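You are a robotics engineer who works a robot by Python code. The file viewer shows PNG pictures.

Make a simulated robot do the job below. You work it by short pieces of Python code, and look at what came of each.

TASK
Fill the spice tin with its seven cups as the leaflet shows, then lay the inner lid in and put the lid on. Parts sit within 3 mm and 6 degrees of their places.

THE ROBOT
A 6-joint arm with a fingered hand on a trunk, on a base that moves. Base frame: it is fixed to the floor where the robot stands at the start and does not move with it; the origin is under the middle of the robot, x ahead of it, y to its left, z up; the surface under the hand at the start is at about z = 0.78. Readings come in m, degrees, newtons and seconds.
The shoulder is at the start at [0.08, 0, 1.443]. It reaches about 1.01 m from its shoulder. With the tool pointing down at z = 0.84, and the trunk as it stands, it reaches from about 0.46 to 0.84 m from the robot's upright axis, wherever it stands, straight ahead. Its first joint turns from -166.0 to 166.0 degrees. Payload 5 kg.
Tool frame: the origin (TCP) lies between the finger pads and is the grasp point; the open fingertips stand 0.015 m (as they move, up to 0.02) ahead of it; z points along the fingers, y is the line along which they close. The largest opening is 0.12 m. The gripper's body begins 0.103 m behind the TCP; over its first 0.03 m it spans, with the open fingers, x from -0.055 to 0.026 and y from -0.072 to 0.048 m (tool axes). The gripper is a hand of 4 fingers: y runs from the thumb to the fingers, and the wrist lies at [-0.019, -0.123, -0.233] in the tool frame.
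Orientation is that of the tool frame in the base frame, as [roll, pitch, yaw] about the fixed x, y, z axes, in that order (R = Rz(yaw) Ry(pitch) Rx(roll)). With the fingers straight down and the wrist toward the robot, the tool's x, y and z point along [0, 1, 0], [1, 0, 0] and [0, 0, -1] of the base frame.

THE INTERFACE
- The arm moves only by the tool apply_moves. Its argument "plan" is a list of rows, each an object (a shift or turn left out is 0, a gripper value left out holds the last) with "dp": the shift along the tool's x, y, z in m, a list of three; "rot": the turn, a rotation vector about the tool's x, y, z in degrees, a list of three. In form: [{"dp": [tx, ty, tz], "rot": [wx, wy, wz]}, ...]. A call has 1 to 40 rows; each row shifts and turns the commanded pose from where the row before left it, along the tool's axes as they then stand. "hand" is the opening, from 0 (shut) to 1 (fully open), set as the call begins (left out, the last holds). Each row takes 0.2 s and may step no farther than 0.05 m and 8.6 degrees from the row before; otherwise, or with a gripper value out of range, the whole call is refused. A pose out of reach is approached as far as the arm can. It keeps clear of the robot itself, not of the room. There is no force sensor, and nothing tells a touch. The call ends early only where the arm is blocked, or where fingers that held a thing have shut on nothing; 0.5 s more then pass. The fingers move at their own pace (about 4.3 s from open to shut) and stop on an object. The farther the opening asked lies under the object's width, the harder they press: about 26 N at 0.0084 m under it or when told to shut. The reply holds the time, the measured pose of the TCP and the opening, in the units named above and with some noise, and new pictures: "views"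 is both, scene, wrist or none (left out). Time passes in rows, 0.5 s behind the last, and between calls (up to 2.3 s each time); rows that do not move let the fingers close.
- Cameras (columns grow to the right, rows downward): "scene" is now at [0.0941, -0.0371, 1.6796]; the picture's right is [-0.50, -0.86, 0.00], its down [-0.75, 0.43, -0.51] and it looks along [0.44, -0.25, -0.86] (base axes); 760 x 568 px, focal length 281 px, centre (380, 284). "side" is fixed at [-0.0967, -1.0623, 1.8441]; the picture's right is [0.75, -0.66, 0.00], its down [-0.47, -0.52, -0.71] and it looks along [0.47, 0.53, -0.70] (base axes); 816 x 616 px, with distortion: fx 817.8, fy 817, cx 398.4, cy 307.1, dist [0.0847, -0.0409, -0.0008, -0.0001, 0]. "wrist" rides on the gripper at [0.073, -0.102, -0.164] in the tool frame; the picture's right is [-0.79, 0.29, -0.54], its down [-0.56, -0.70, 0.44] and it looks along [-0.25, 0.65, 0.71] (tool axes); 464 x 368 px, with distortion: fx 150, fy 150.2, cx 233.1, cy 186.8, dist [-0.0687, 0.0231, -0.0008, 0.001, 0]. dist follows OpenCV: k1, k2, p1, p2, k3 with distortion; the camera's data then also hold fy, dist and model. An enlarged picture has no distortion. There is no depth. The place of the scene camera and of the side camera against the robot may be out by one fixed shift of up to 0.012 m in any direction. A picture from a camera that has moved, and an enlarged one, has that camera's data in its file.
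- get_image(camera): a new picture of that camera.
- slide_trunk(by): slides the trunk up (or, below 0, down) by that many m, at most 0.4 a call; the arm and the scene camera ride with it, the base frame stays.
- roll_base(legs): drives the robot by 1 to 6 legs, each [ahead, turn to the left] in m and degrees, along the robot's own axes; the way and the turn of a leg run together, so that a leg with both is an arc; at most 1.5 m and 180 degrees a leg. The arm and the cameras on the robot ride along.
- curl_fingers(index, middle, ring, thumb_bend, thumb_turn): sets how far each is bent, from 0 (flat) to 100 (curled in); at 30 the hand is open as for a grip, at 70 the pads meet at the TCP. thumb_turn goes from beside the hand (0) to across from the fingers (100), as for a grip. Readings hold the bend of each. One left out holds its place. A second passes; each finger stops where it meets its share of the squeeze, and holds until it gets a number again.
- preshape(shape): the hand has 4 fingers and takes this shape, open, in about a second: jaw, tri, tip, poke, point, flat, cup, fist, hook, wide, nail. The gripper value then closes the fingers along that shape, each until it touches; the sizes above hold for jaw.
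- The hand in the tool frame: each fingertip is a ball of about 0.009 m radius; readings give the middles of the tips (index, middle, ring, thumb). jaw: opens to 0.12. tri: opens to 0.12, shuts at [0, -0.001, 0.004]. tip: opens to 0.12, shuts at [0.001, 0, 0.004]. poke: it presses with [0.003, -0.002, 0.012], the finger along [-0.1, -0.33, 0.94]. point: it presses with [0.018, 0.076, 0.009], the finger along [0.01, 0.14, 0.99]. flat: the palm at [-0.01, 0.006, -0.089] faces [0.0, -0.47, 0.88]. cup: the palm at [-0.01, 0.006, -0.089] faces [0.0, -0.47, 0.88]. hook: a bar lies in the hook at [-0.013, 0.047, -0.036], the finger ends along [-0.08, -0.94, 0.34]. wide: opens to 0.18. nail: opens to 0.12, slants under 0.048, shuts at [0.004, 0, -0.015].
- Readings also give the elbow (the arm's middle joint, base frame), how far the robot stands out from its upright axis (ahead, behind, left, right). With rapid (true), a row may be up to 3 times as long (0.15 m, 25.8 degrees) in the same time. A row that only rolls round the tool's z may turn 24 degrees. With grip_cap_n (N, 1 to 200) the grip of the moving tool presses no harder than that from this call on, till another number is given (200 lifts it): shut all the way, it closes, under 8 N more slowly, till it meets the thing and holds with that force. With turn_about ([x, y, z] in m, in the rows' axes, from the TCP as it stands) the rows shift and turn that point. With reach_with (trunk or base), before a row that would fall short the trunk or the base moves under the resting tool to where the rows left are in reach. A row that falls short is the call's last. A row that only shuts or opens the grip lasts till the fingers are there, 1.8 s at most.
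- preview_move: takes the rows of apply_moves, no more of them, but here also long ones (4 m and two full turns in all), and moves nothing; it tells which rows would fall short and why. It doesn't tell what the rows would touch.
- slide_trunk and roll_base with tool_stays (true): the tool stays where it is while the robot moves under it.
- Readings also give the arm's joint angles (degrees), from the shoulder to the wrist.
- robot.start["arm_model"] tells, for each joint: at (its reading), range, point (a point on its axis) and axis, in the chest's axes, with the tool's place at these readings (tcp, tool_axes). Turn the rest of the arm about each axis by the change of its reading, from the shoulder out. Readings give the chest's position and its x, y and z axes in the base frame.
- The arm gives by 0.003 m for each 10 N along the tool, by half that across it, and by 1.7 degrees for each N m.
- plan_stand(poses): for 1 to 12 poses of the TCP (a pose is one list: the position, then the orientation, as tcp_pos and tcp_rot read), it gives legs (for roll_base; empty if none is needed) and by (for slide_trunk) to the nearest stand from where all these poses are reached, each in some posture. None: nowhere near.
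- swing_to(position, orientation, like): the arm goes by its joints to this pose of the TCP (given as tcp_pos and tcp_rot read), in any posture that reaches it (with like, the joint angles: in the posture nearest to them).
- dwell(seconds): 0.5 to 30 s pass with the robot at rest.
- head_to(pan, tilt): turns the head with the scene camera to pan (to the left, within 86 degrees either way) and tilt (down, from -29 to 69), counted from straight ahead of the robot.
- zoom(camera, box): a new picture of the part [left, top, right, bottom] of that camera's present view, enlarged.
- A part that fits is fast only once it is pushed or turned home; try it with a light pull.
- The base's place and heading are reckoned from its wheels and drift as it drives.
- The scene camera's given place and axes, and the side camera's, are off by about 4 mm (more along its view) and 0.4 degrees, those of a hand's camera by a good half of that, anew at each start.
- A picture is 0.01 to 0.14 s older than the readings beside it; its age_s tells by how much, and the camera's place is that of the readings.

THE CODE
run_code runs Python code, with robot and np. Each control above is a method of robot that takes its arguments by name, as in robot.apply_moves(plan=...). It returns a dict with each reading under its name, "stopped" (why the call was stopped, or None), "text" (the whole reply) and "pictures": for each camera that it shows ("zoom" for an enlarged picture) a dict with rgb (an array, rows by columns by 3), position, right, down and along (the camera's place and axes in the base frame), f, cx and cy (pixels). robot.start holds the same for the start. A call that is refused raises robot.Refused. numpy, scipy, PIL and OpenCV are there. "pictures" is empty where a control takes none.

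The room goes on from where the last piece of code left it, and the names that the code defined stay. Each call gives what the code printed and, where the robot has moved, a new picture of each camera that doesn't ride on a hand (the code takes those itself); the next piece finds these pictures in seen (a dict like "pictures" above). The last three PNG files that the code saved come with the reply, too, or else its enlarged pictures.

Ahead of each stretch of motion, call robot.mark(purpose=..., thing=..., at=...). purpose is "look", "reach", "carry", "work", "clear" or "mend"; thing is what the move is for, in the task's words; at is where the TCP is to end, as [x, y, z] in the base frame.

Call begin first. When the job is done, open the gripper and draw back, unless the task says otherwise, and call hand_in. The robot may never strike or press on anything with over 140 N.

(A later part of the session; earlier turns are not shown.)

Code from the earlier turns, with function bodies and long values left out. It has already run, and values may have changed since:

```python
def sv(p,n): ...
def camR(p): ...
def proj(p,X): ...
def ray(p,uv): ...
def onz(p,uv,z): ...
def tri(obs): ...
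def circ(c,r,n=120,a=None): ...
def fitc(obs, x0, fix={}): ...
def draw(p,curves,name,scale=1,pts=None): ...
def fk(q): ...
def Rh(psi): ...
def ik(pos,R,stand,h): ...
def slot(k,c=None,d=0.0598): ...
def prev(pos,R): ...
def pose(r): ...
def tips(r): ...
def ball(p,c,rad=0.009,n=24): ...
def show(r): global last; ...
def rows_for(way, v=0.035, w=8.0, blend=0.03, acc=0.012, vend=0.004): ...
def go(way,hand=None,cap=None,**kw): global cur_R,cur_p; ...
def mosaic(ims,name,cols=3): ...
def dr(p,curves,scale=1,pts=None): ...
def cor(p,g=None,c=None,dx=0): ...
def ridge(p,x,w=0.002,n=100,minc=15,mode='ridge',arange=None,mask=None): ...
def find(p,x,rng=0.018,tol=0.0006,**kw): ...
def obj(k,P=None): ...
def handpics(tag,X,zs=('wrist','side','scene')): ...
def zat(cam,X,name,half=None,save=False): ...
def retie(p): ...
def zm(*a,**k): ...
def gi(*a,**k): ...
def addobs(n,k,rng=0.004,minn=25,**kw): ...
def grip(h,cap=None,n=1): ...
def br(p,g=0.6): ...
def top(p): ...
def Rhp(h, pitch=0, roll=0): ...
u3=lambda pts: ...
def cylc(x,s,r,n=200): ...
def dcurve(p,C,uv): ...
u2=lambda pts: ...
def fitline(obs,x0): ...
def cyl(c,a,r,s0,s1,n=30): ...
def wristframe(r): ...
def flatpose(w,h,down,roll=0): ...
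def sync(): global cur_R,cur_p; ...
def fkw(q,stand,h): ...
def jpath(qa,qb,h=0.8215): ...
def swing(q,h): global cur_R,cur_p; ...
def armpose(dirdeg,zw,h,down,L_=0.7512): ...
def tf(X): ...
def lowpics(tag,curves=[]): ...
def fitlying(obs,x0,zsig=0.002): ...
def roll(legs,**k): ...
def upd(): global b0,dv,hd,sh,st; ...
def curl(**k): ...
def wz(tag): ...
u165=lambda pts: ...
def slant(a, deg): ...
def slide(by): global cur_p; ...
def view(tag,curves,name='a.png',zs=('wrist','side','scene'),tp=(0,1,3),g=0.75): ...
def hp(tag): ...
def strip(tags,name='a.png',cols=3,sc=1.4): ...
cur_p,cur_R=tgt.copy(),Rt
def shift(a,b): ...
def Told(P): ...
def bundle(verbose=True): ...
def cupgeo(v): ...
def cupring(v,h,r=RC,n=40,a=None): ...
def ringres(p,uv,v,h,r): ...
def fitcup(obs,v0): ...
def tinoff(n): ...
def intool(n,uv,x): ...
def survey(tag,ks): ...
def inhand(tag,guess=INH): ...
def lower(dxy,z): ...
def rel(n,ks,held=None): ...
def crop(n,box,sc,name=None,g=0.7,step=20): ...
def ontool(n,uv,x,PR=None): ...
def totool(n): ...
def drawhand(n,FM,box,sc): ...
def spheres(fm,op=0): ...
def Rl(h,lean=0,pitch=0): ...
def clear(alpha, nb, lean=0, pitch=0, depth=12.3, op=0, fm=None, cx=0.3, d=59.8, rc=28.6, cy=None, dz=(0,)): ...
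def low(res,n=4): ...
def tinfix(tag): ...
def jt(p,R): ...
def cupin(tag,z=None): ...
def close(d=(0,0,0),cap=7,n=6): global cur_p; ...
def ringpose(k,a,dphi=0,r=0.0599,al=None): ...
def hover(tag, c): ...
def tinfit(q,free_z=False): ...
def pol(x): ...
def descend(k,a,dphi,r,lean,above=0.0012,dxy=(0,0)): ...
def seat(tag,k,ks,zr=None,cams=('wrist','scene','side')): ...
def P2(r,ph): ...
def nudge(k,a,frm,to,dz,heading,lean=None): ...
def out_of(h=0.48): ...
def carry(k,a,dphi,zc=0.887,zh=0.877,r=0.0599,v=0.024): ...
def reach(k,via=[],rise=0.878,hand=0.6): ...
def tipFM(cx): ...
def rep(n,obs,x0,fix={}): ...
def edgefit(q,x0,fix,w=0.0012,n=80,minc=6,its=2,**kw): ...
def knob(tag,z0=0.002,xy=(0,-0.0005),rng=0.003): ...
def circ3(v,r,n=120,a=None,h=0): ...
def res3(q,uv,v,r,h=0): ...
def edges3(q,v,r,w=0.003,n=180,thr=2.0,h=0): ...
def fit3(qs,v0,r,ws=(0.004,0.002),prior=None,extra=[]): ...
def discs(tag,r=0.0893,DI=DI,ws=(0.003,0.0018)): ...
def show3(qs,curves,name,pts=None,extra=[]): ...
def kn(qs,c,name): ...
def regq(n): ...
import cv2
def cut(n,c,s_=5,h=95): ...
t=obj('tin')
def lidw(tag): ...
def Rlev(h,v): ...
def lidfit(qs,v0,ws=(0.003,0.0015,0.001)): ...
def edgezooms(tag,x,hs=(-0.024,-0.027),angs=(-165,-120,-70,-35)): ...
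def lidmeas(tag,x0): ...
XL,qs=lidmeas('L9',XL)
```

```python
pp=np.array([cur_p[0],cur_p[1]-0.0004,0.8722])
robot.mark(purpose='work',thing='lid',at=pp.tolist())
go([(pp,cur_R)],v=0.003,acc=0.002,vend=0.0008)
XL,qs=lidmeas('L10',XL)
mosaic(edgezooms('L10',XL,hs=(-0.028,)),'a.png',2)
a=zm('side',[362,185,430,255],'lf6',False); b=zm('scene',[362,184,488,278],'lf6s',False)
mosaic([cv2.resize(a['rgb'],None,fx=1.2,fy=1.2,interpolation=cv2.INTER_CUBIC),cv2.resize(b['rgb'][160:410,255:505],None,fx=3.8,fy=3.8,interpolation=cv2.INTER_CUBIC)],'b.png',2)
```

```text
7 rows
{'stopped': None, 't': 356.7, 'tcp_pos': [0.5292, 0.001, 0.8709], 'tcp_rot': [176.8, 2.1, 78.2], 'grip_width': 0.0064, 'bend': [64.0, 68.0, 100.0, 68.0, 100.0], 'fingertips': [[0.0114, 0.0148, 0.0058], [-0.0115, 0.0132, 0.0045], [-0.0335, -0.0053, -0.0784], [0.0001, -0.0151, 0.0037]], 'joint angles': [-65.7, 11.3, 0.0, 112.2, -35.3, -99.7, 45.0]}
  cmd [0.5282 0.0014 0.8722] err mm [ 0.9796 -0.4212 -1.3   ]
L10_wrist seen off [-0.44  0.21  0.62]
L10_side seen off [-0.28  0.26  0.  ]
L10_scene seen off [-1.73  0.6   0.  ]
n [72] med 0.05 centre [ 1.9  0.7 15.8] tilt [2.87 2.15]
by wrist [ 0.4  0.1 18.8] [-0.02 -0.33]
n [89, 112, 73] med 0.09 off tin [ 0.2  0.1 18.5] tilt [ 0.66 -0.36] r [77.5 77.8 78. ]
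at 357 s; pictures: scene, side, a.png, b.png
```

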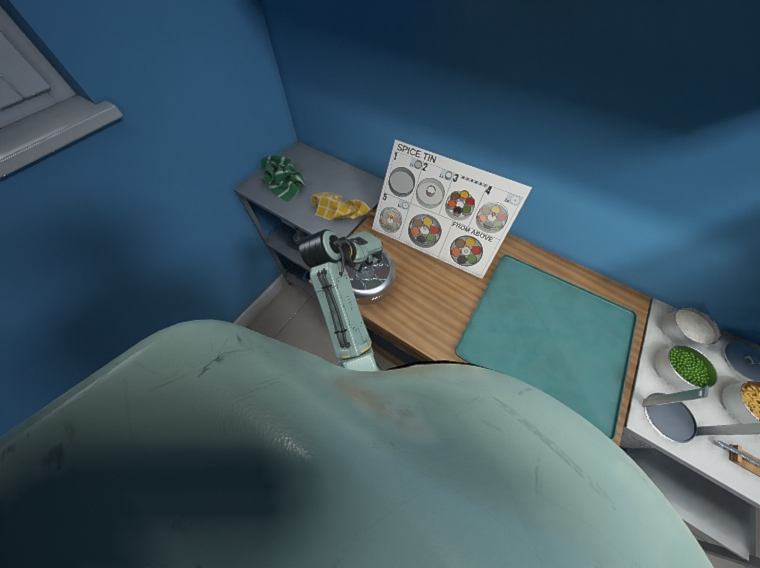

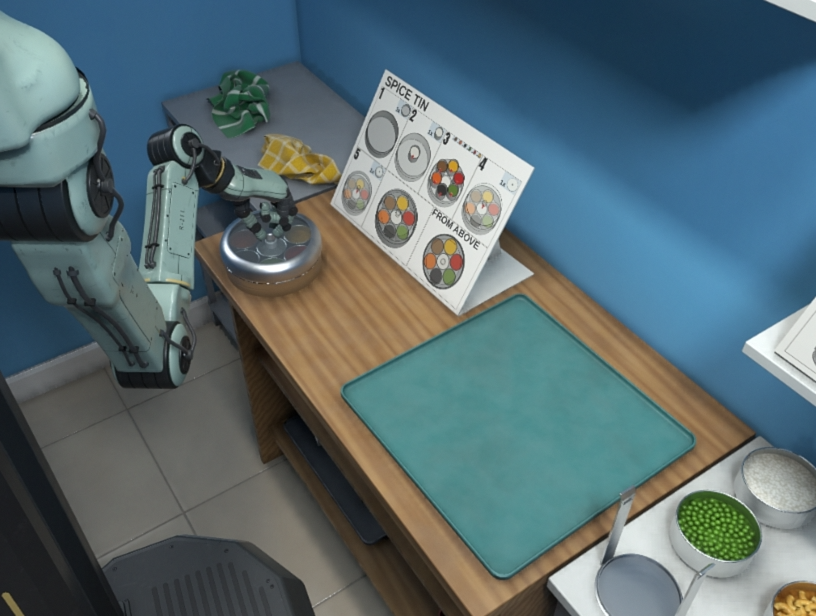

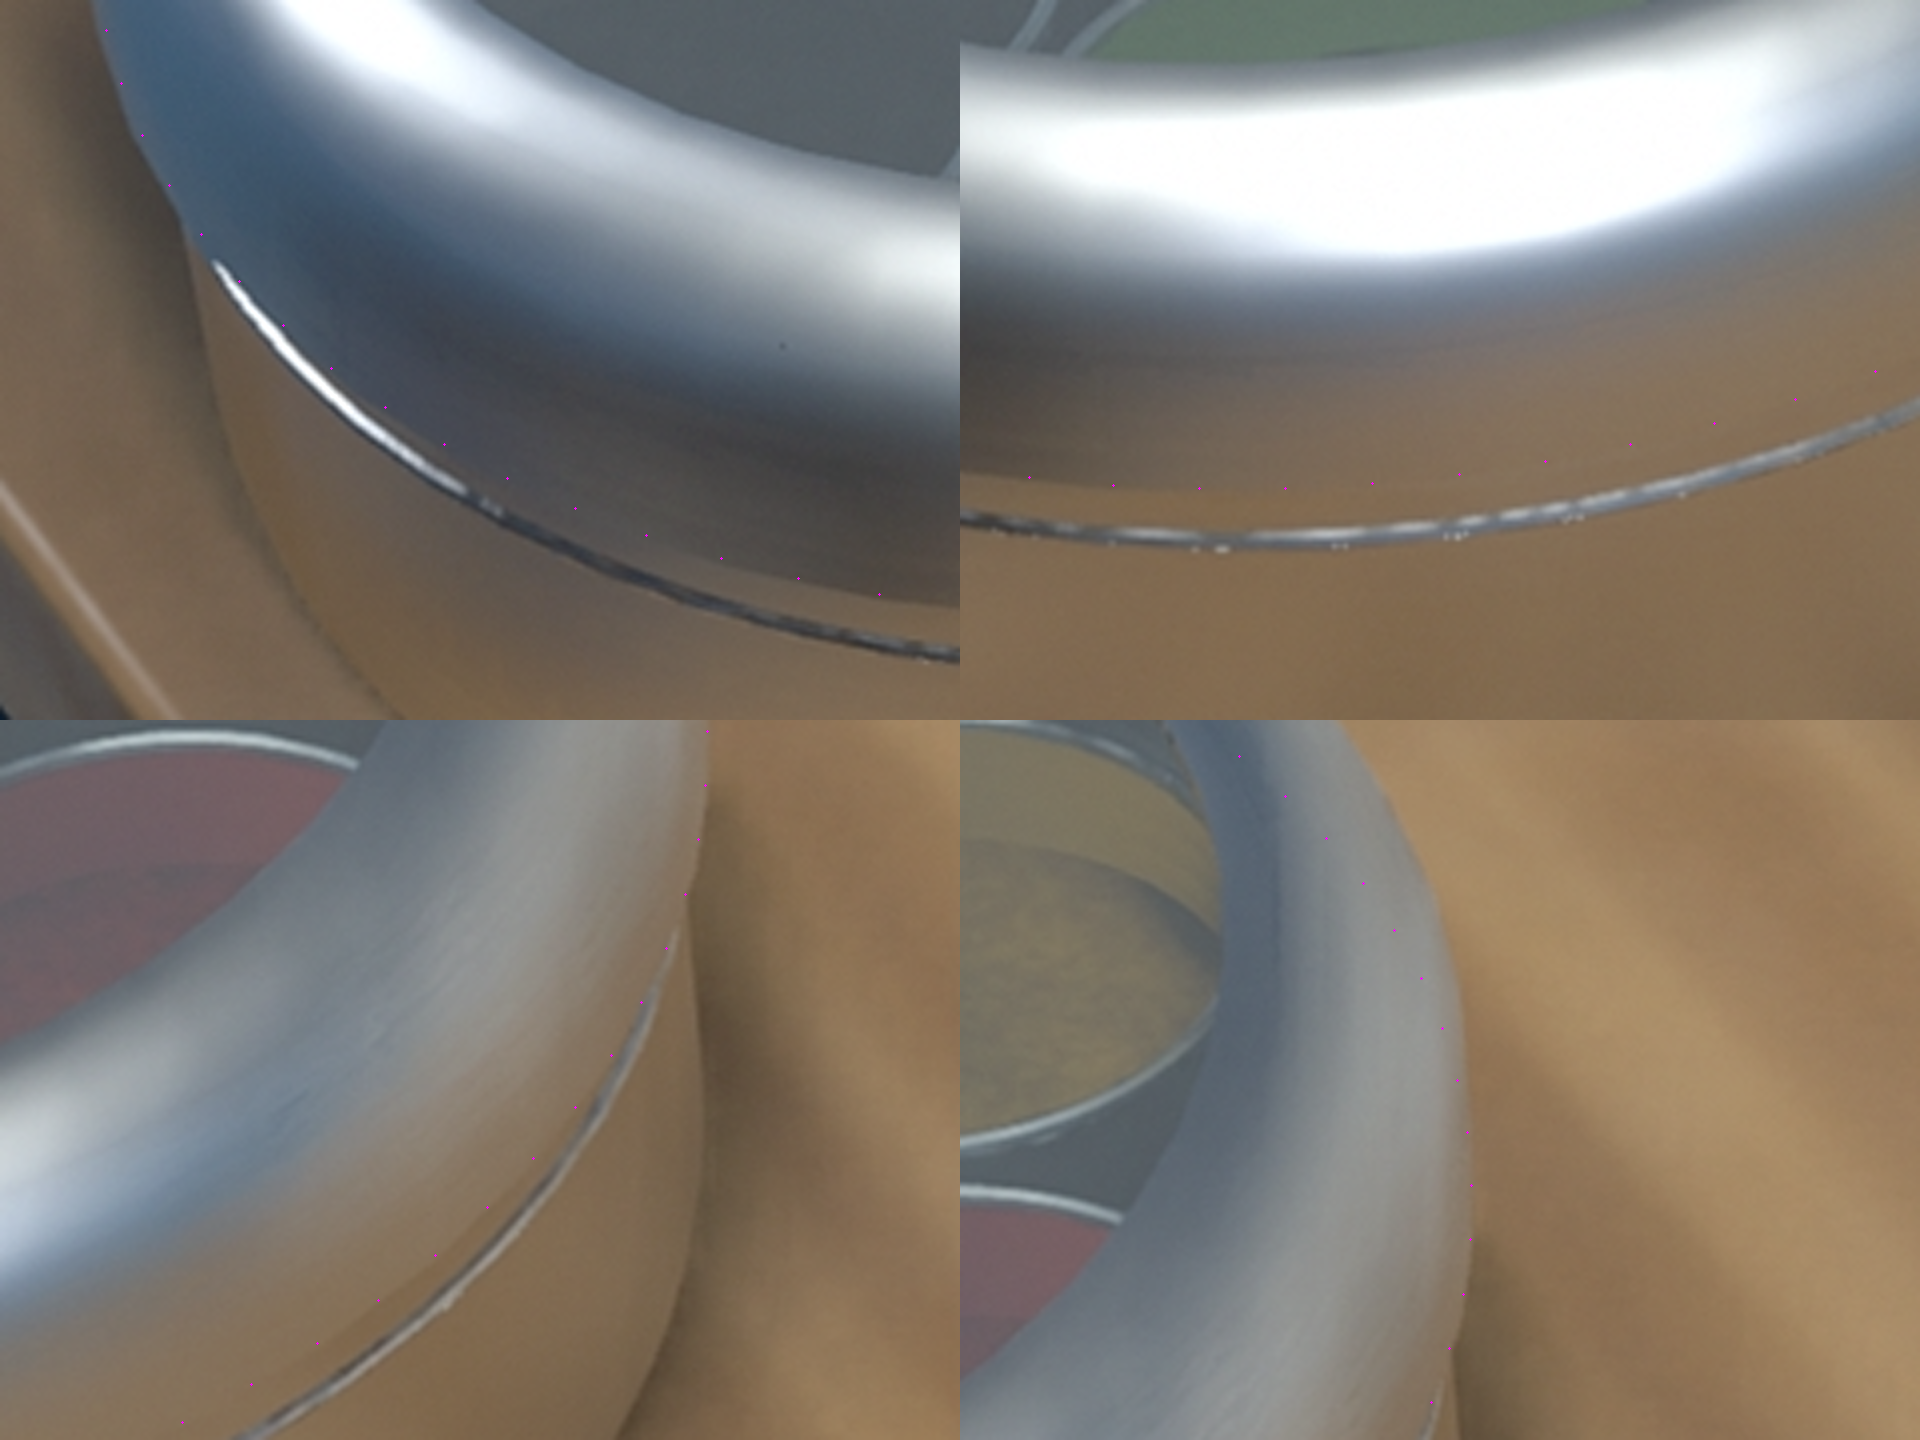

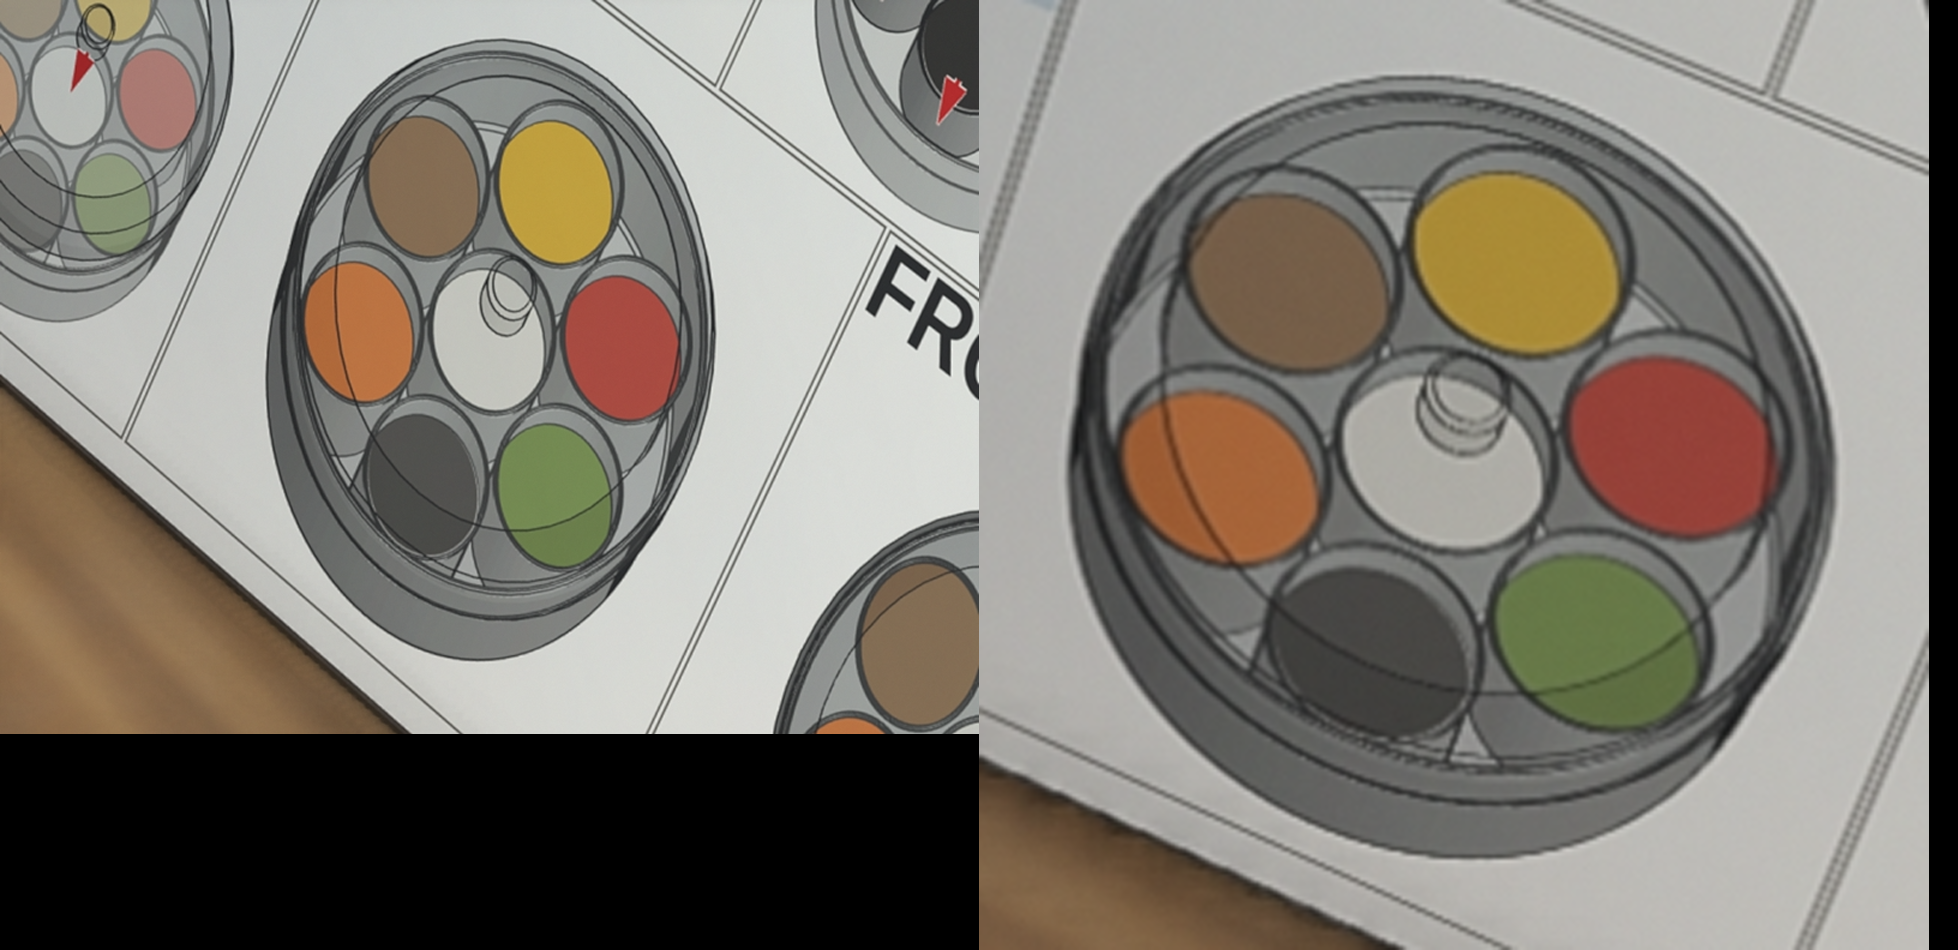

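```python
robot.mark(purpose='work',thing='lid',at=[float(cur_p[0]),float(cur_p[1]),0.8665])
go([(cur_p+np.array([0.0003,0,0.0112]),cur_R)],v=0.004,acc=0.003,vend=0.002)
XL,qs=lidmeas('L11',XL)
d=(XL[:3]-t[:3])*1000
if np.hypot(*d[:2])<1.0 and np.degrees(np.hypot(*XL[3:5]))<1.3:
    p0=cur_p.copy()
    go([(np.r_[p0[:2],0.878],cur_R),(np.r_[p0[0]-0.0003,p0[1]+0.0004,0.870],cur_R),(np.r_[p0[0]-0.0003,p0[1]+0.0005,0.8668],cur_R)],v=0.003,acc=0.002,vend=0.0012,blend=0.002)
    XL,qs=lidmeas('L12',XL)
mosaic(edgezooms('L12',XL,hs=(-0.028,)),'a.png',2)
```

```text
4 rows
{'stopped': None, 't': 357.9, 'tcp_pos': [0.5304, 0.0023, 0.8813], 'tcp_rot': [176.8, 2.1, 78.2], 'grip_width': 0.0065, 'bend': [64.0, 68.0, 100.0, 68.0, 100.0], 'fingertips': [[0.0114, 0.0148, 0.0058], [-0.0115, 0.0132, 0.0045], [-0.0335, -0.0053, -0.0784], [0.0001, -0.0151, 0.0037]], 'joint angles': [-65.8, 12.1, 0.0, 113.2, -35.5, -101.1, 44.0]}
  cmd [0.5285 0.0014 0.8834] err mm [ 1.8796  0.8788 -2.1   ]
L11_wrist seen off [0.95 1.25 0.24]
L11_side seen off [-0.27  0.21  0.  ]
L11_scene seen off [-1.8   0.74  0.  ]
n [71] med 0.07 centre [ 2.   0.4 16.3] tilt [3.61 2.8 ]
by wrist [ 0.   0.4 29.1] [0.77 0.26]
n [95, 121, 58] med 0.13 off tin [-0.1  0.2 28.8] tilt [ 0.17 -0.14] r [77.4 77.7 78. ]
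7 rows
{'stopped': None, 't': 359.5, 'tcp_pos': [0.5282, 0.0019, 0.8654], 'tcp_rot': [176.8, 2.1, 78.2], 'grip_width': 0.0066, 'bend': [65.0, 68.0, 100.0, 68.0, 100.0], 'fingertips': [[0.0114, 0.0148, 0.0058], [-0.0115, 0.0132, 0.0045], [-0.0335, -0.0053, -0.0784], [0.0001, -0.0151, 0.0037]], 'joint angles': [-65.9, 11.1, 0.0, 111.8, -35.3, -99.2, 45.5]}
  cmd [0.5282 0.0019 0.8668] err mm [-0.0204 -0.0212 -1.4   ]
L12_wrist seen off [-0.62  0.85 -1.23]
L12_side seen off [-0.3   0.25  0.  ]
L12_scene seen off [-1.68  0.68  0.  ]
n [66] med 0.05 centre [ 1.7  0.4 15.3] tilt [2.77 1.82]
by wrist [-0.8  0.2 15.6] [-0.36 -0.36]
n [85, 126, 59] med 0.09 off tin [-1.   0.1 14.9] tilt [ 0.02 -0.12] r [77.5 77.8 77.9]
at 360 s; pictures: scene, side, a.png
```

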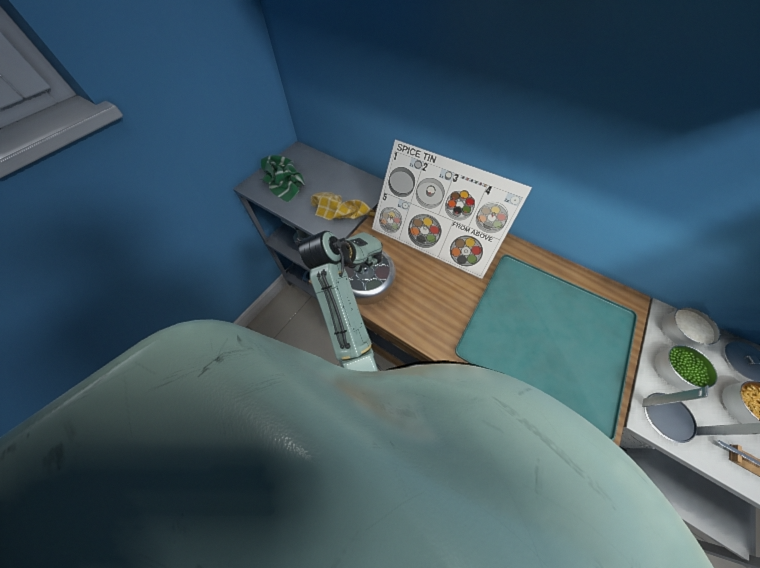

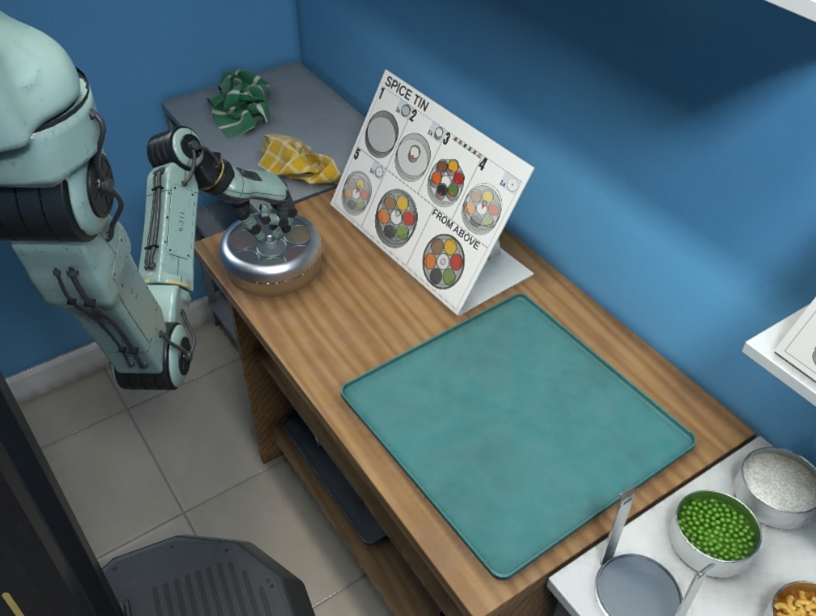

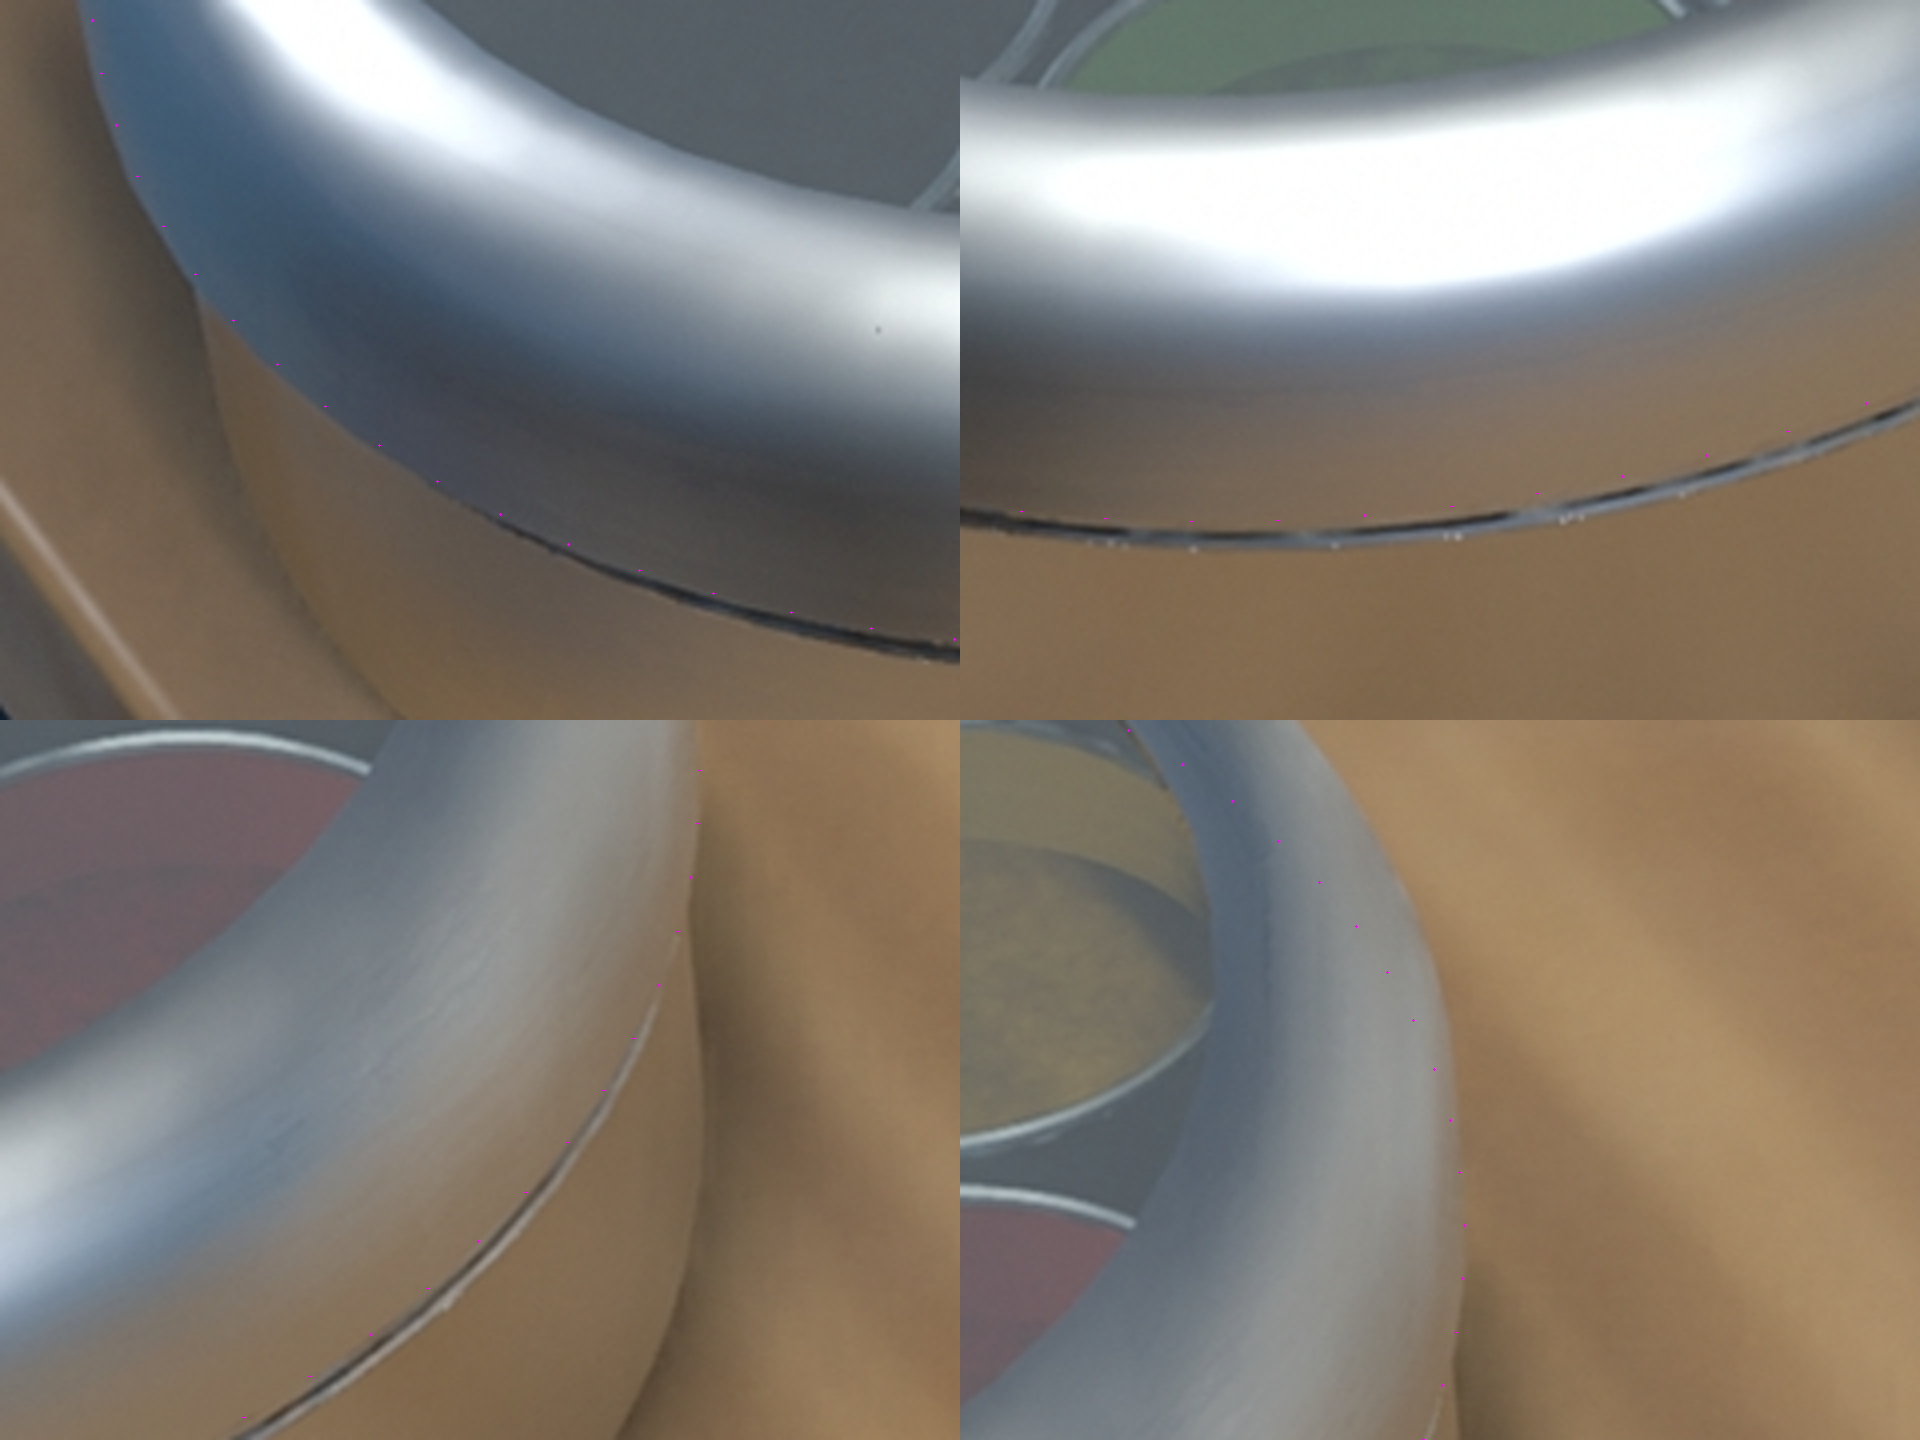

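```python
p0=cur_p.copy()
rows=[{'dp':(cur_R.T@np.array(d)*1e-3).tolist()} for d in [(0.8,-0.1,0),(0,0,-0.3),(0,0,-1.7),(0,0,-3),(0,0,-3),(0,0,-3),(0,0,-2.5),(0,0,-2),(0,0,-1.2)]]
r=robot.apply_moves(plan=rows); cur_p=cur_p+cur_R@np.sum([x['dp'] for x in rows],0); show(r)
if r['stopped']: print(r['text'])
XL,qs=lidmeas('L13',XL)
mosaic(edgezooms('L13',XL,hs=(-0.028,)),'a.png',2)
show3(qs,[circ3(XL[:5],0.0776,40)],'b.png')
```

```text
{'stopped': None, 't': 361.5, 'tcp_pos': [0.5273, 0.0034, 0.8658], 'tcp_rot': [176.9, 1.3, 78.1], 'grip_width': 0.0074, 'bend': [64.0, 68.0, 100.0, 67.0, 100.0], 'fingertips': [[0.0114, 0.0148, 0.0058], [-0.0115, 0.0132, 0.0045], [-0.0335, -0.0053, -0.0784], [-0.0008, -0.0155, 0.0045]], 'joint angles': [-65.5, 11.1, 0.0, 111.3, -34.6, -98.5, 46.1]}
  cmd [0.529  0.0018 0.8501] err mm [-1.7204  1.5788 15.7   ]
L13_wrist seen off [-1.62  1.2  -0.24]
L13_side seen off [-0.2   0.28  0.  ]
L13_scene seen off [-1.64  0.85  0.  ]
n [75] med 0.09 centre [ 1.1  0.9 15.3] tilt [3.59 1.73]
by wrist [-0.2  0.9 15.1] [0.52 0.39]
n [98, 120, 67] med 0.13 off tin [-0.2  0.6 14.8] tilt [ 0.01 -0.  ] r [77.6 77.8 77.9]
at 362 s; pictures: scene, side, a.png, b.png
```

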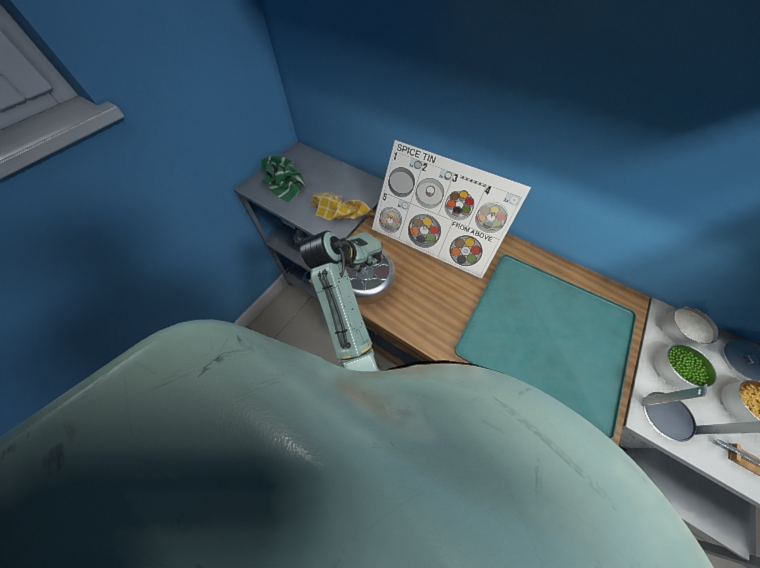

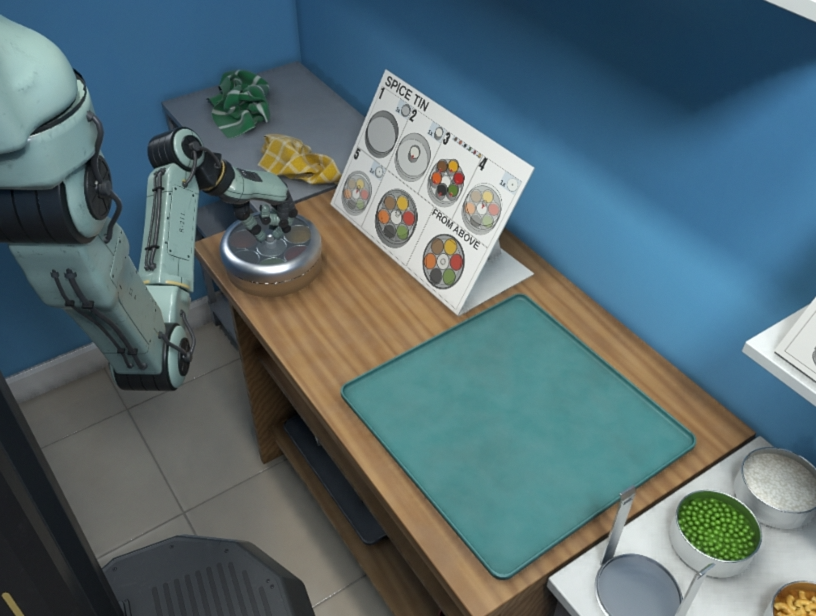

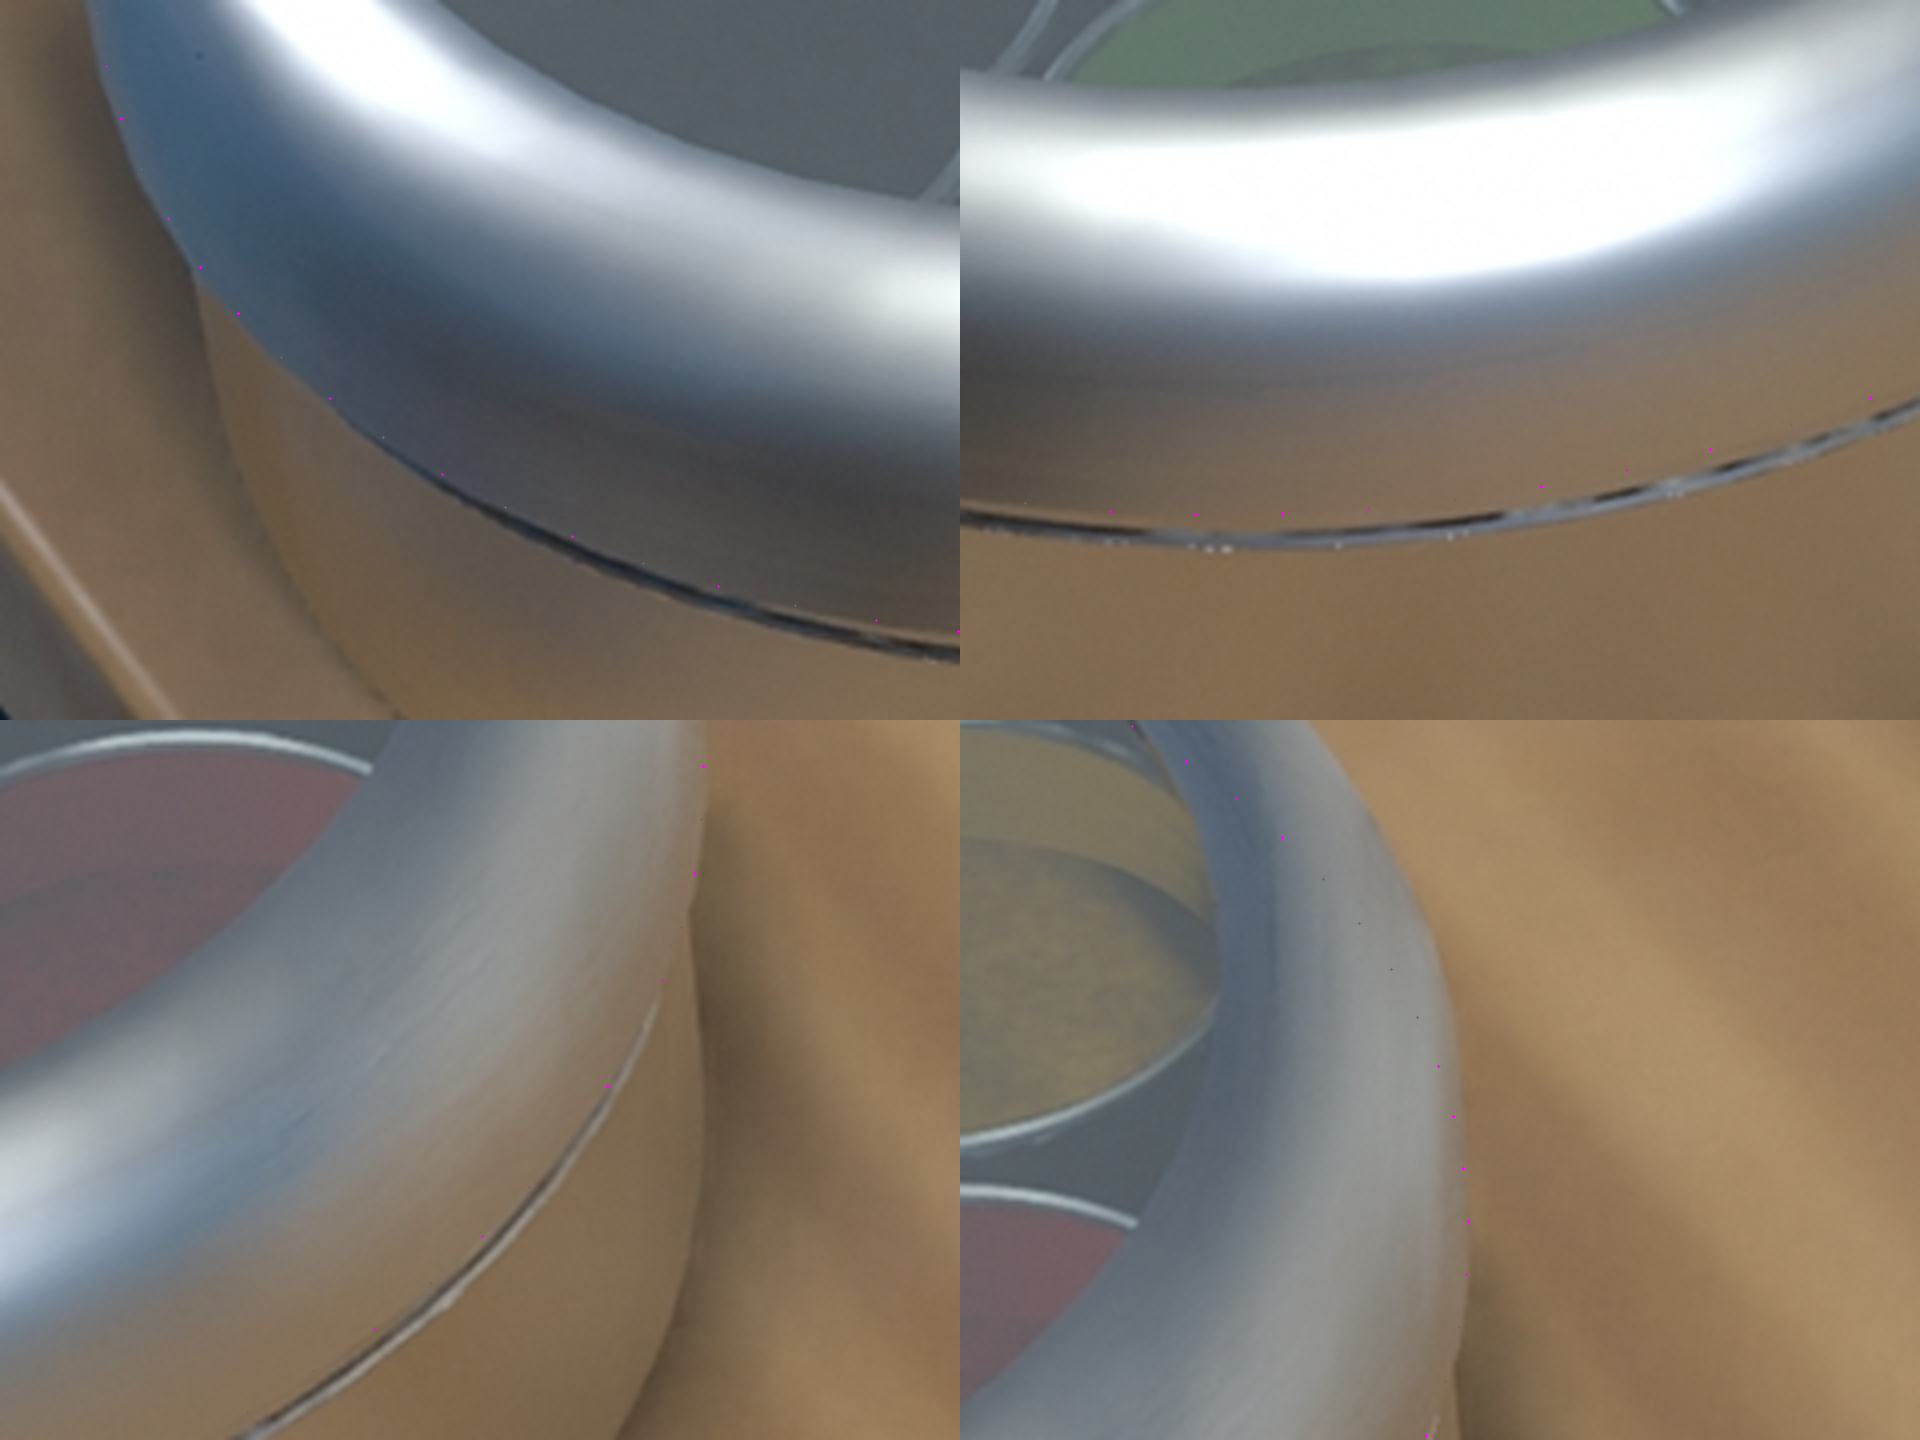

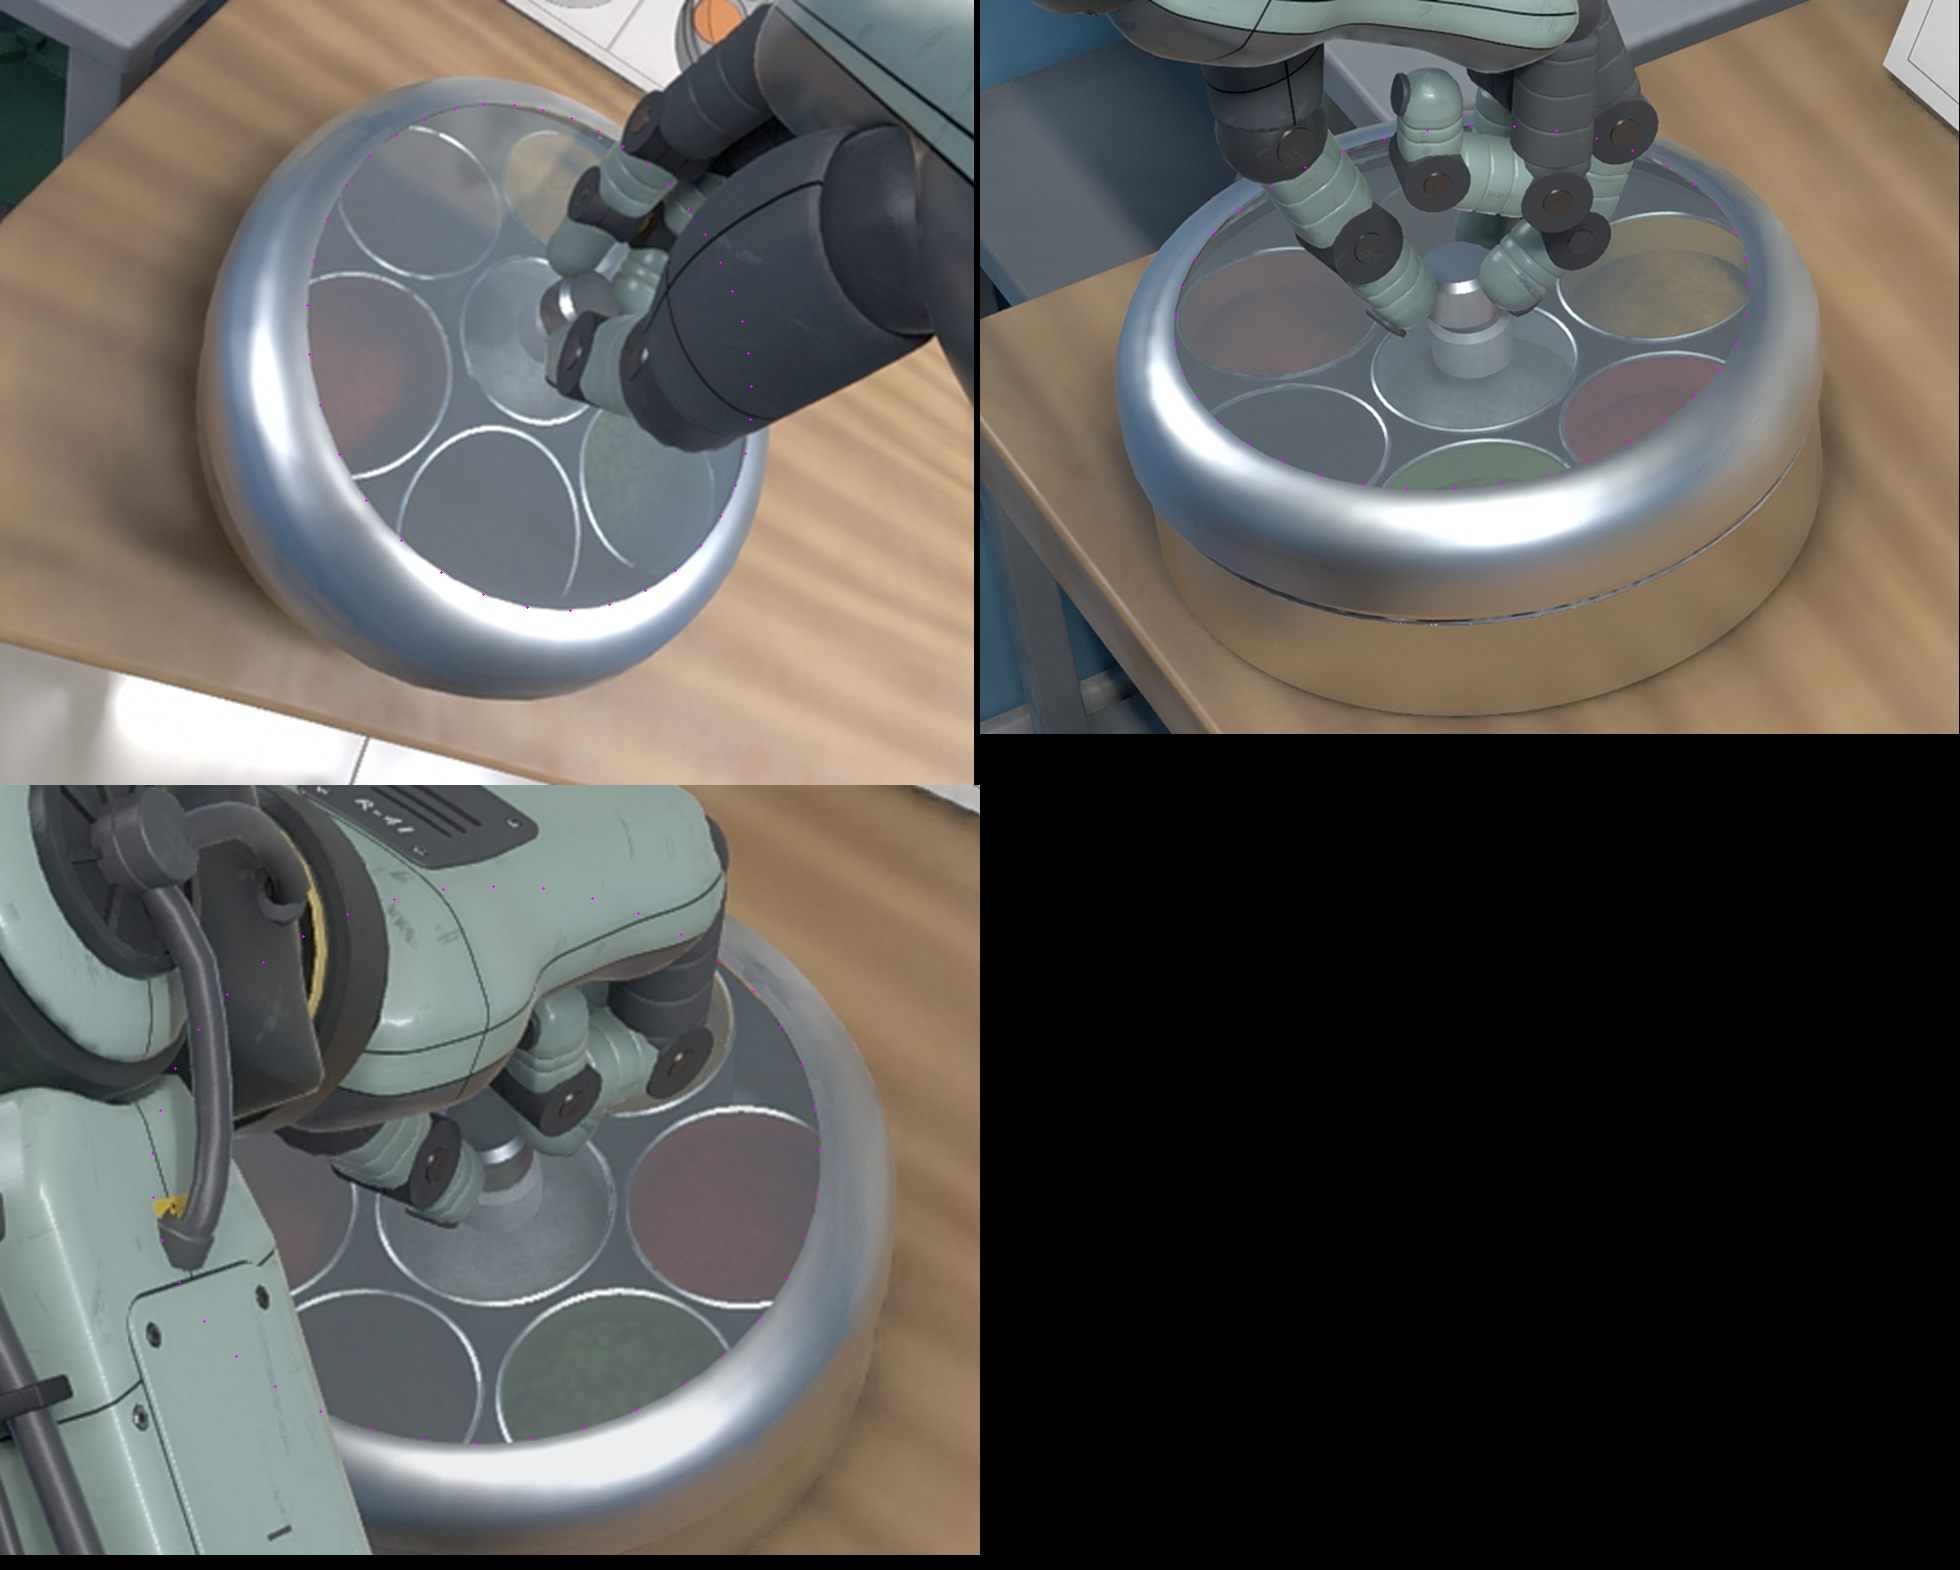

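```python
go([(np.array([cur_p[0]-0.0002,cur_p[1]-0.0002,0.8699]),cur_R)],v=0.004,acc=0.003,vend=0.0008)
XL,qs=lidmeas('L14',XL)
```

```text
7 rows
{'stopped': None, 't': 363.4, 'tcp_pos': [0.5288, 0.002, 0.8678], 'tcp_rot': [176.9, 2.1, 78.3], 'grip_width': 0.0069, 'bend': [64.0, 68.0, 100.0, 68.0, 100.0], 'fingertips': [[0.0114, 0.0148, 0.0058], [-0.0115, 0.0132, 0.0045], [-0.0335, -0.0053, -0.0784], [-0.0008, -0.0155, 0.0045]], 'joint angles': [-65.8, 11.2, 0.0, 112.0, -35.3, -99.5, 45.2]}
  cmd [0.5288 0.0016 0.8699] err mm [-0.0204  0.3788 -2.1   ]
L14_wrist seen off [-0.47  1.23 -0.83]
L14_side seen off [-0.2   0.28  0.  ]
L14_scene seen off [-1.56  0.7   0.  ]
n [69] med 0.04 centre [ 1.3  0.9 15.7] tilt [3.16 1.73]
by wrist [ 0.1 -0.6 17.3] [-0.35  0.14]
n [87, 124, 69] med 0.1 off tin [ 0.  -0.8 16.7] tilt [-0.04 -0.02] r [77.6 77.8 77.9]
at 363 s; pictures: scene, side, 1357_zoom.png, 1359_zoom.png, 1361_zoom.png
```

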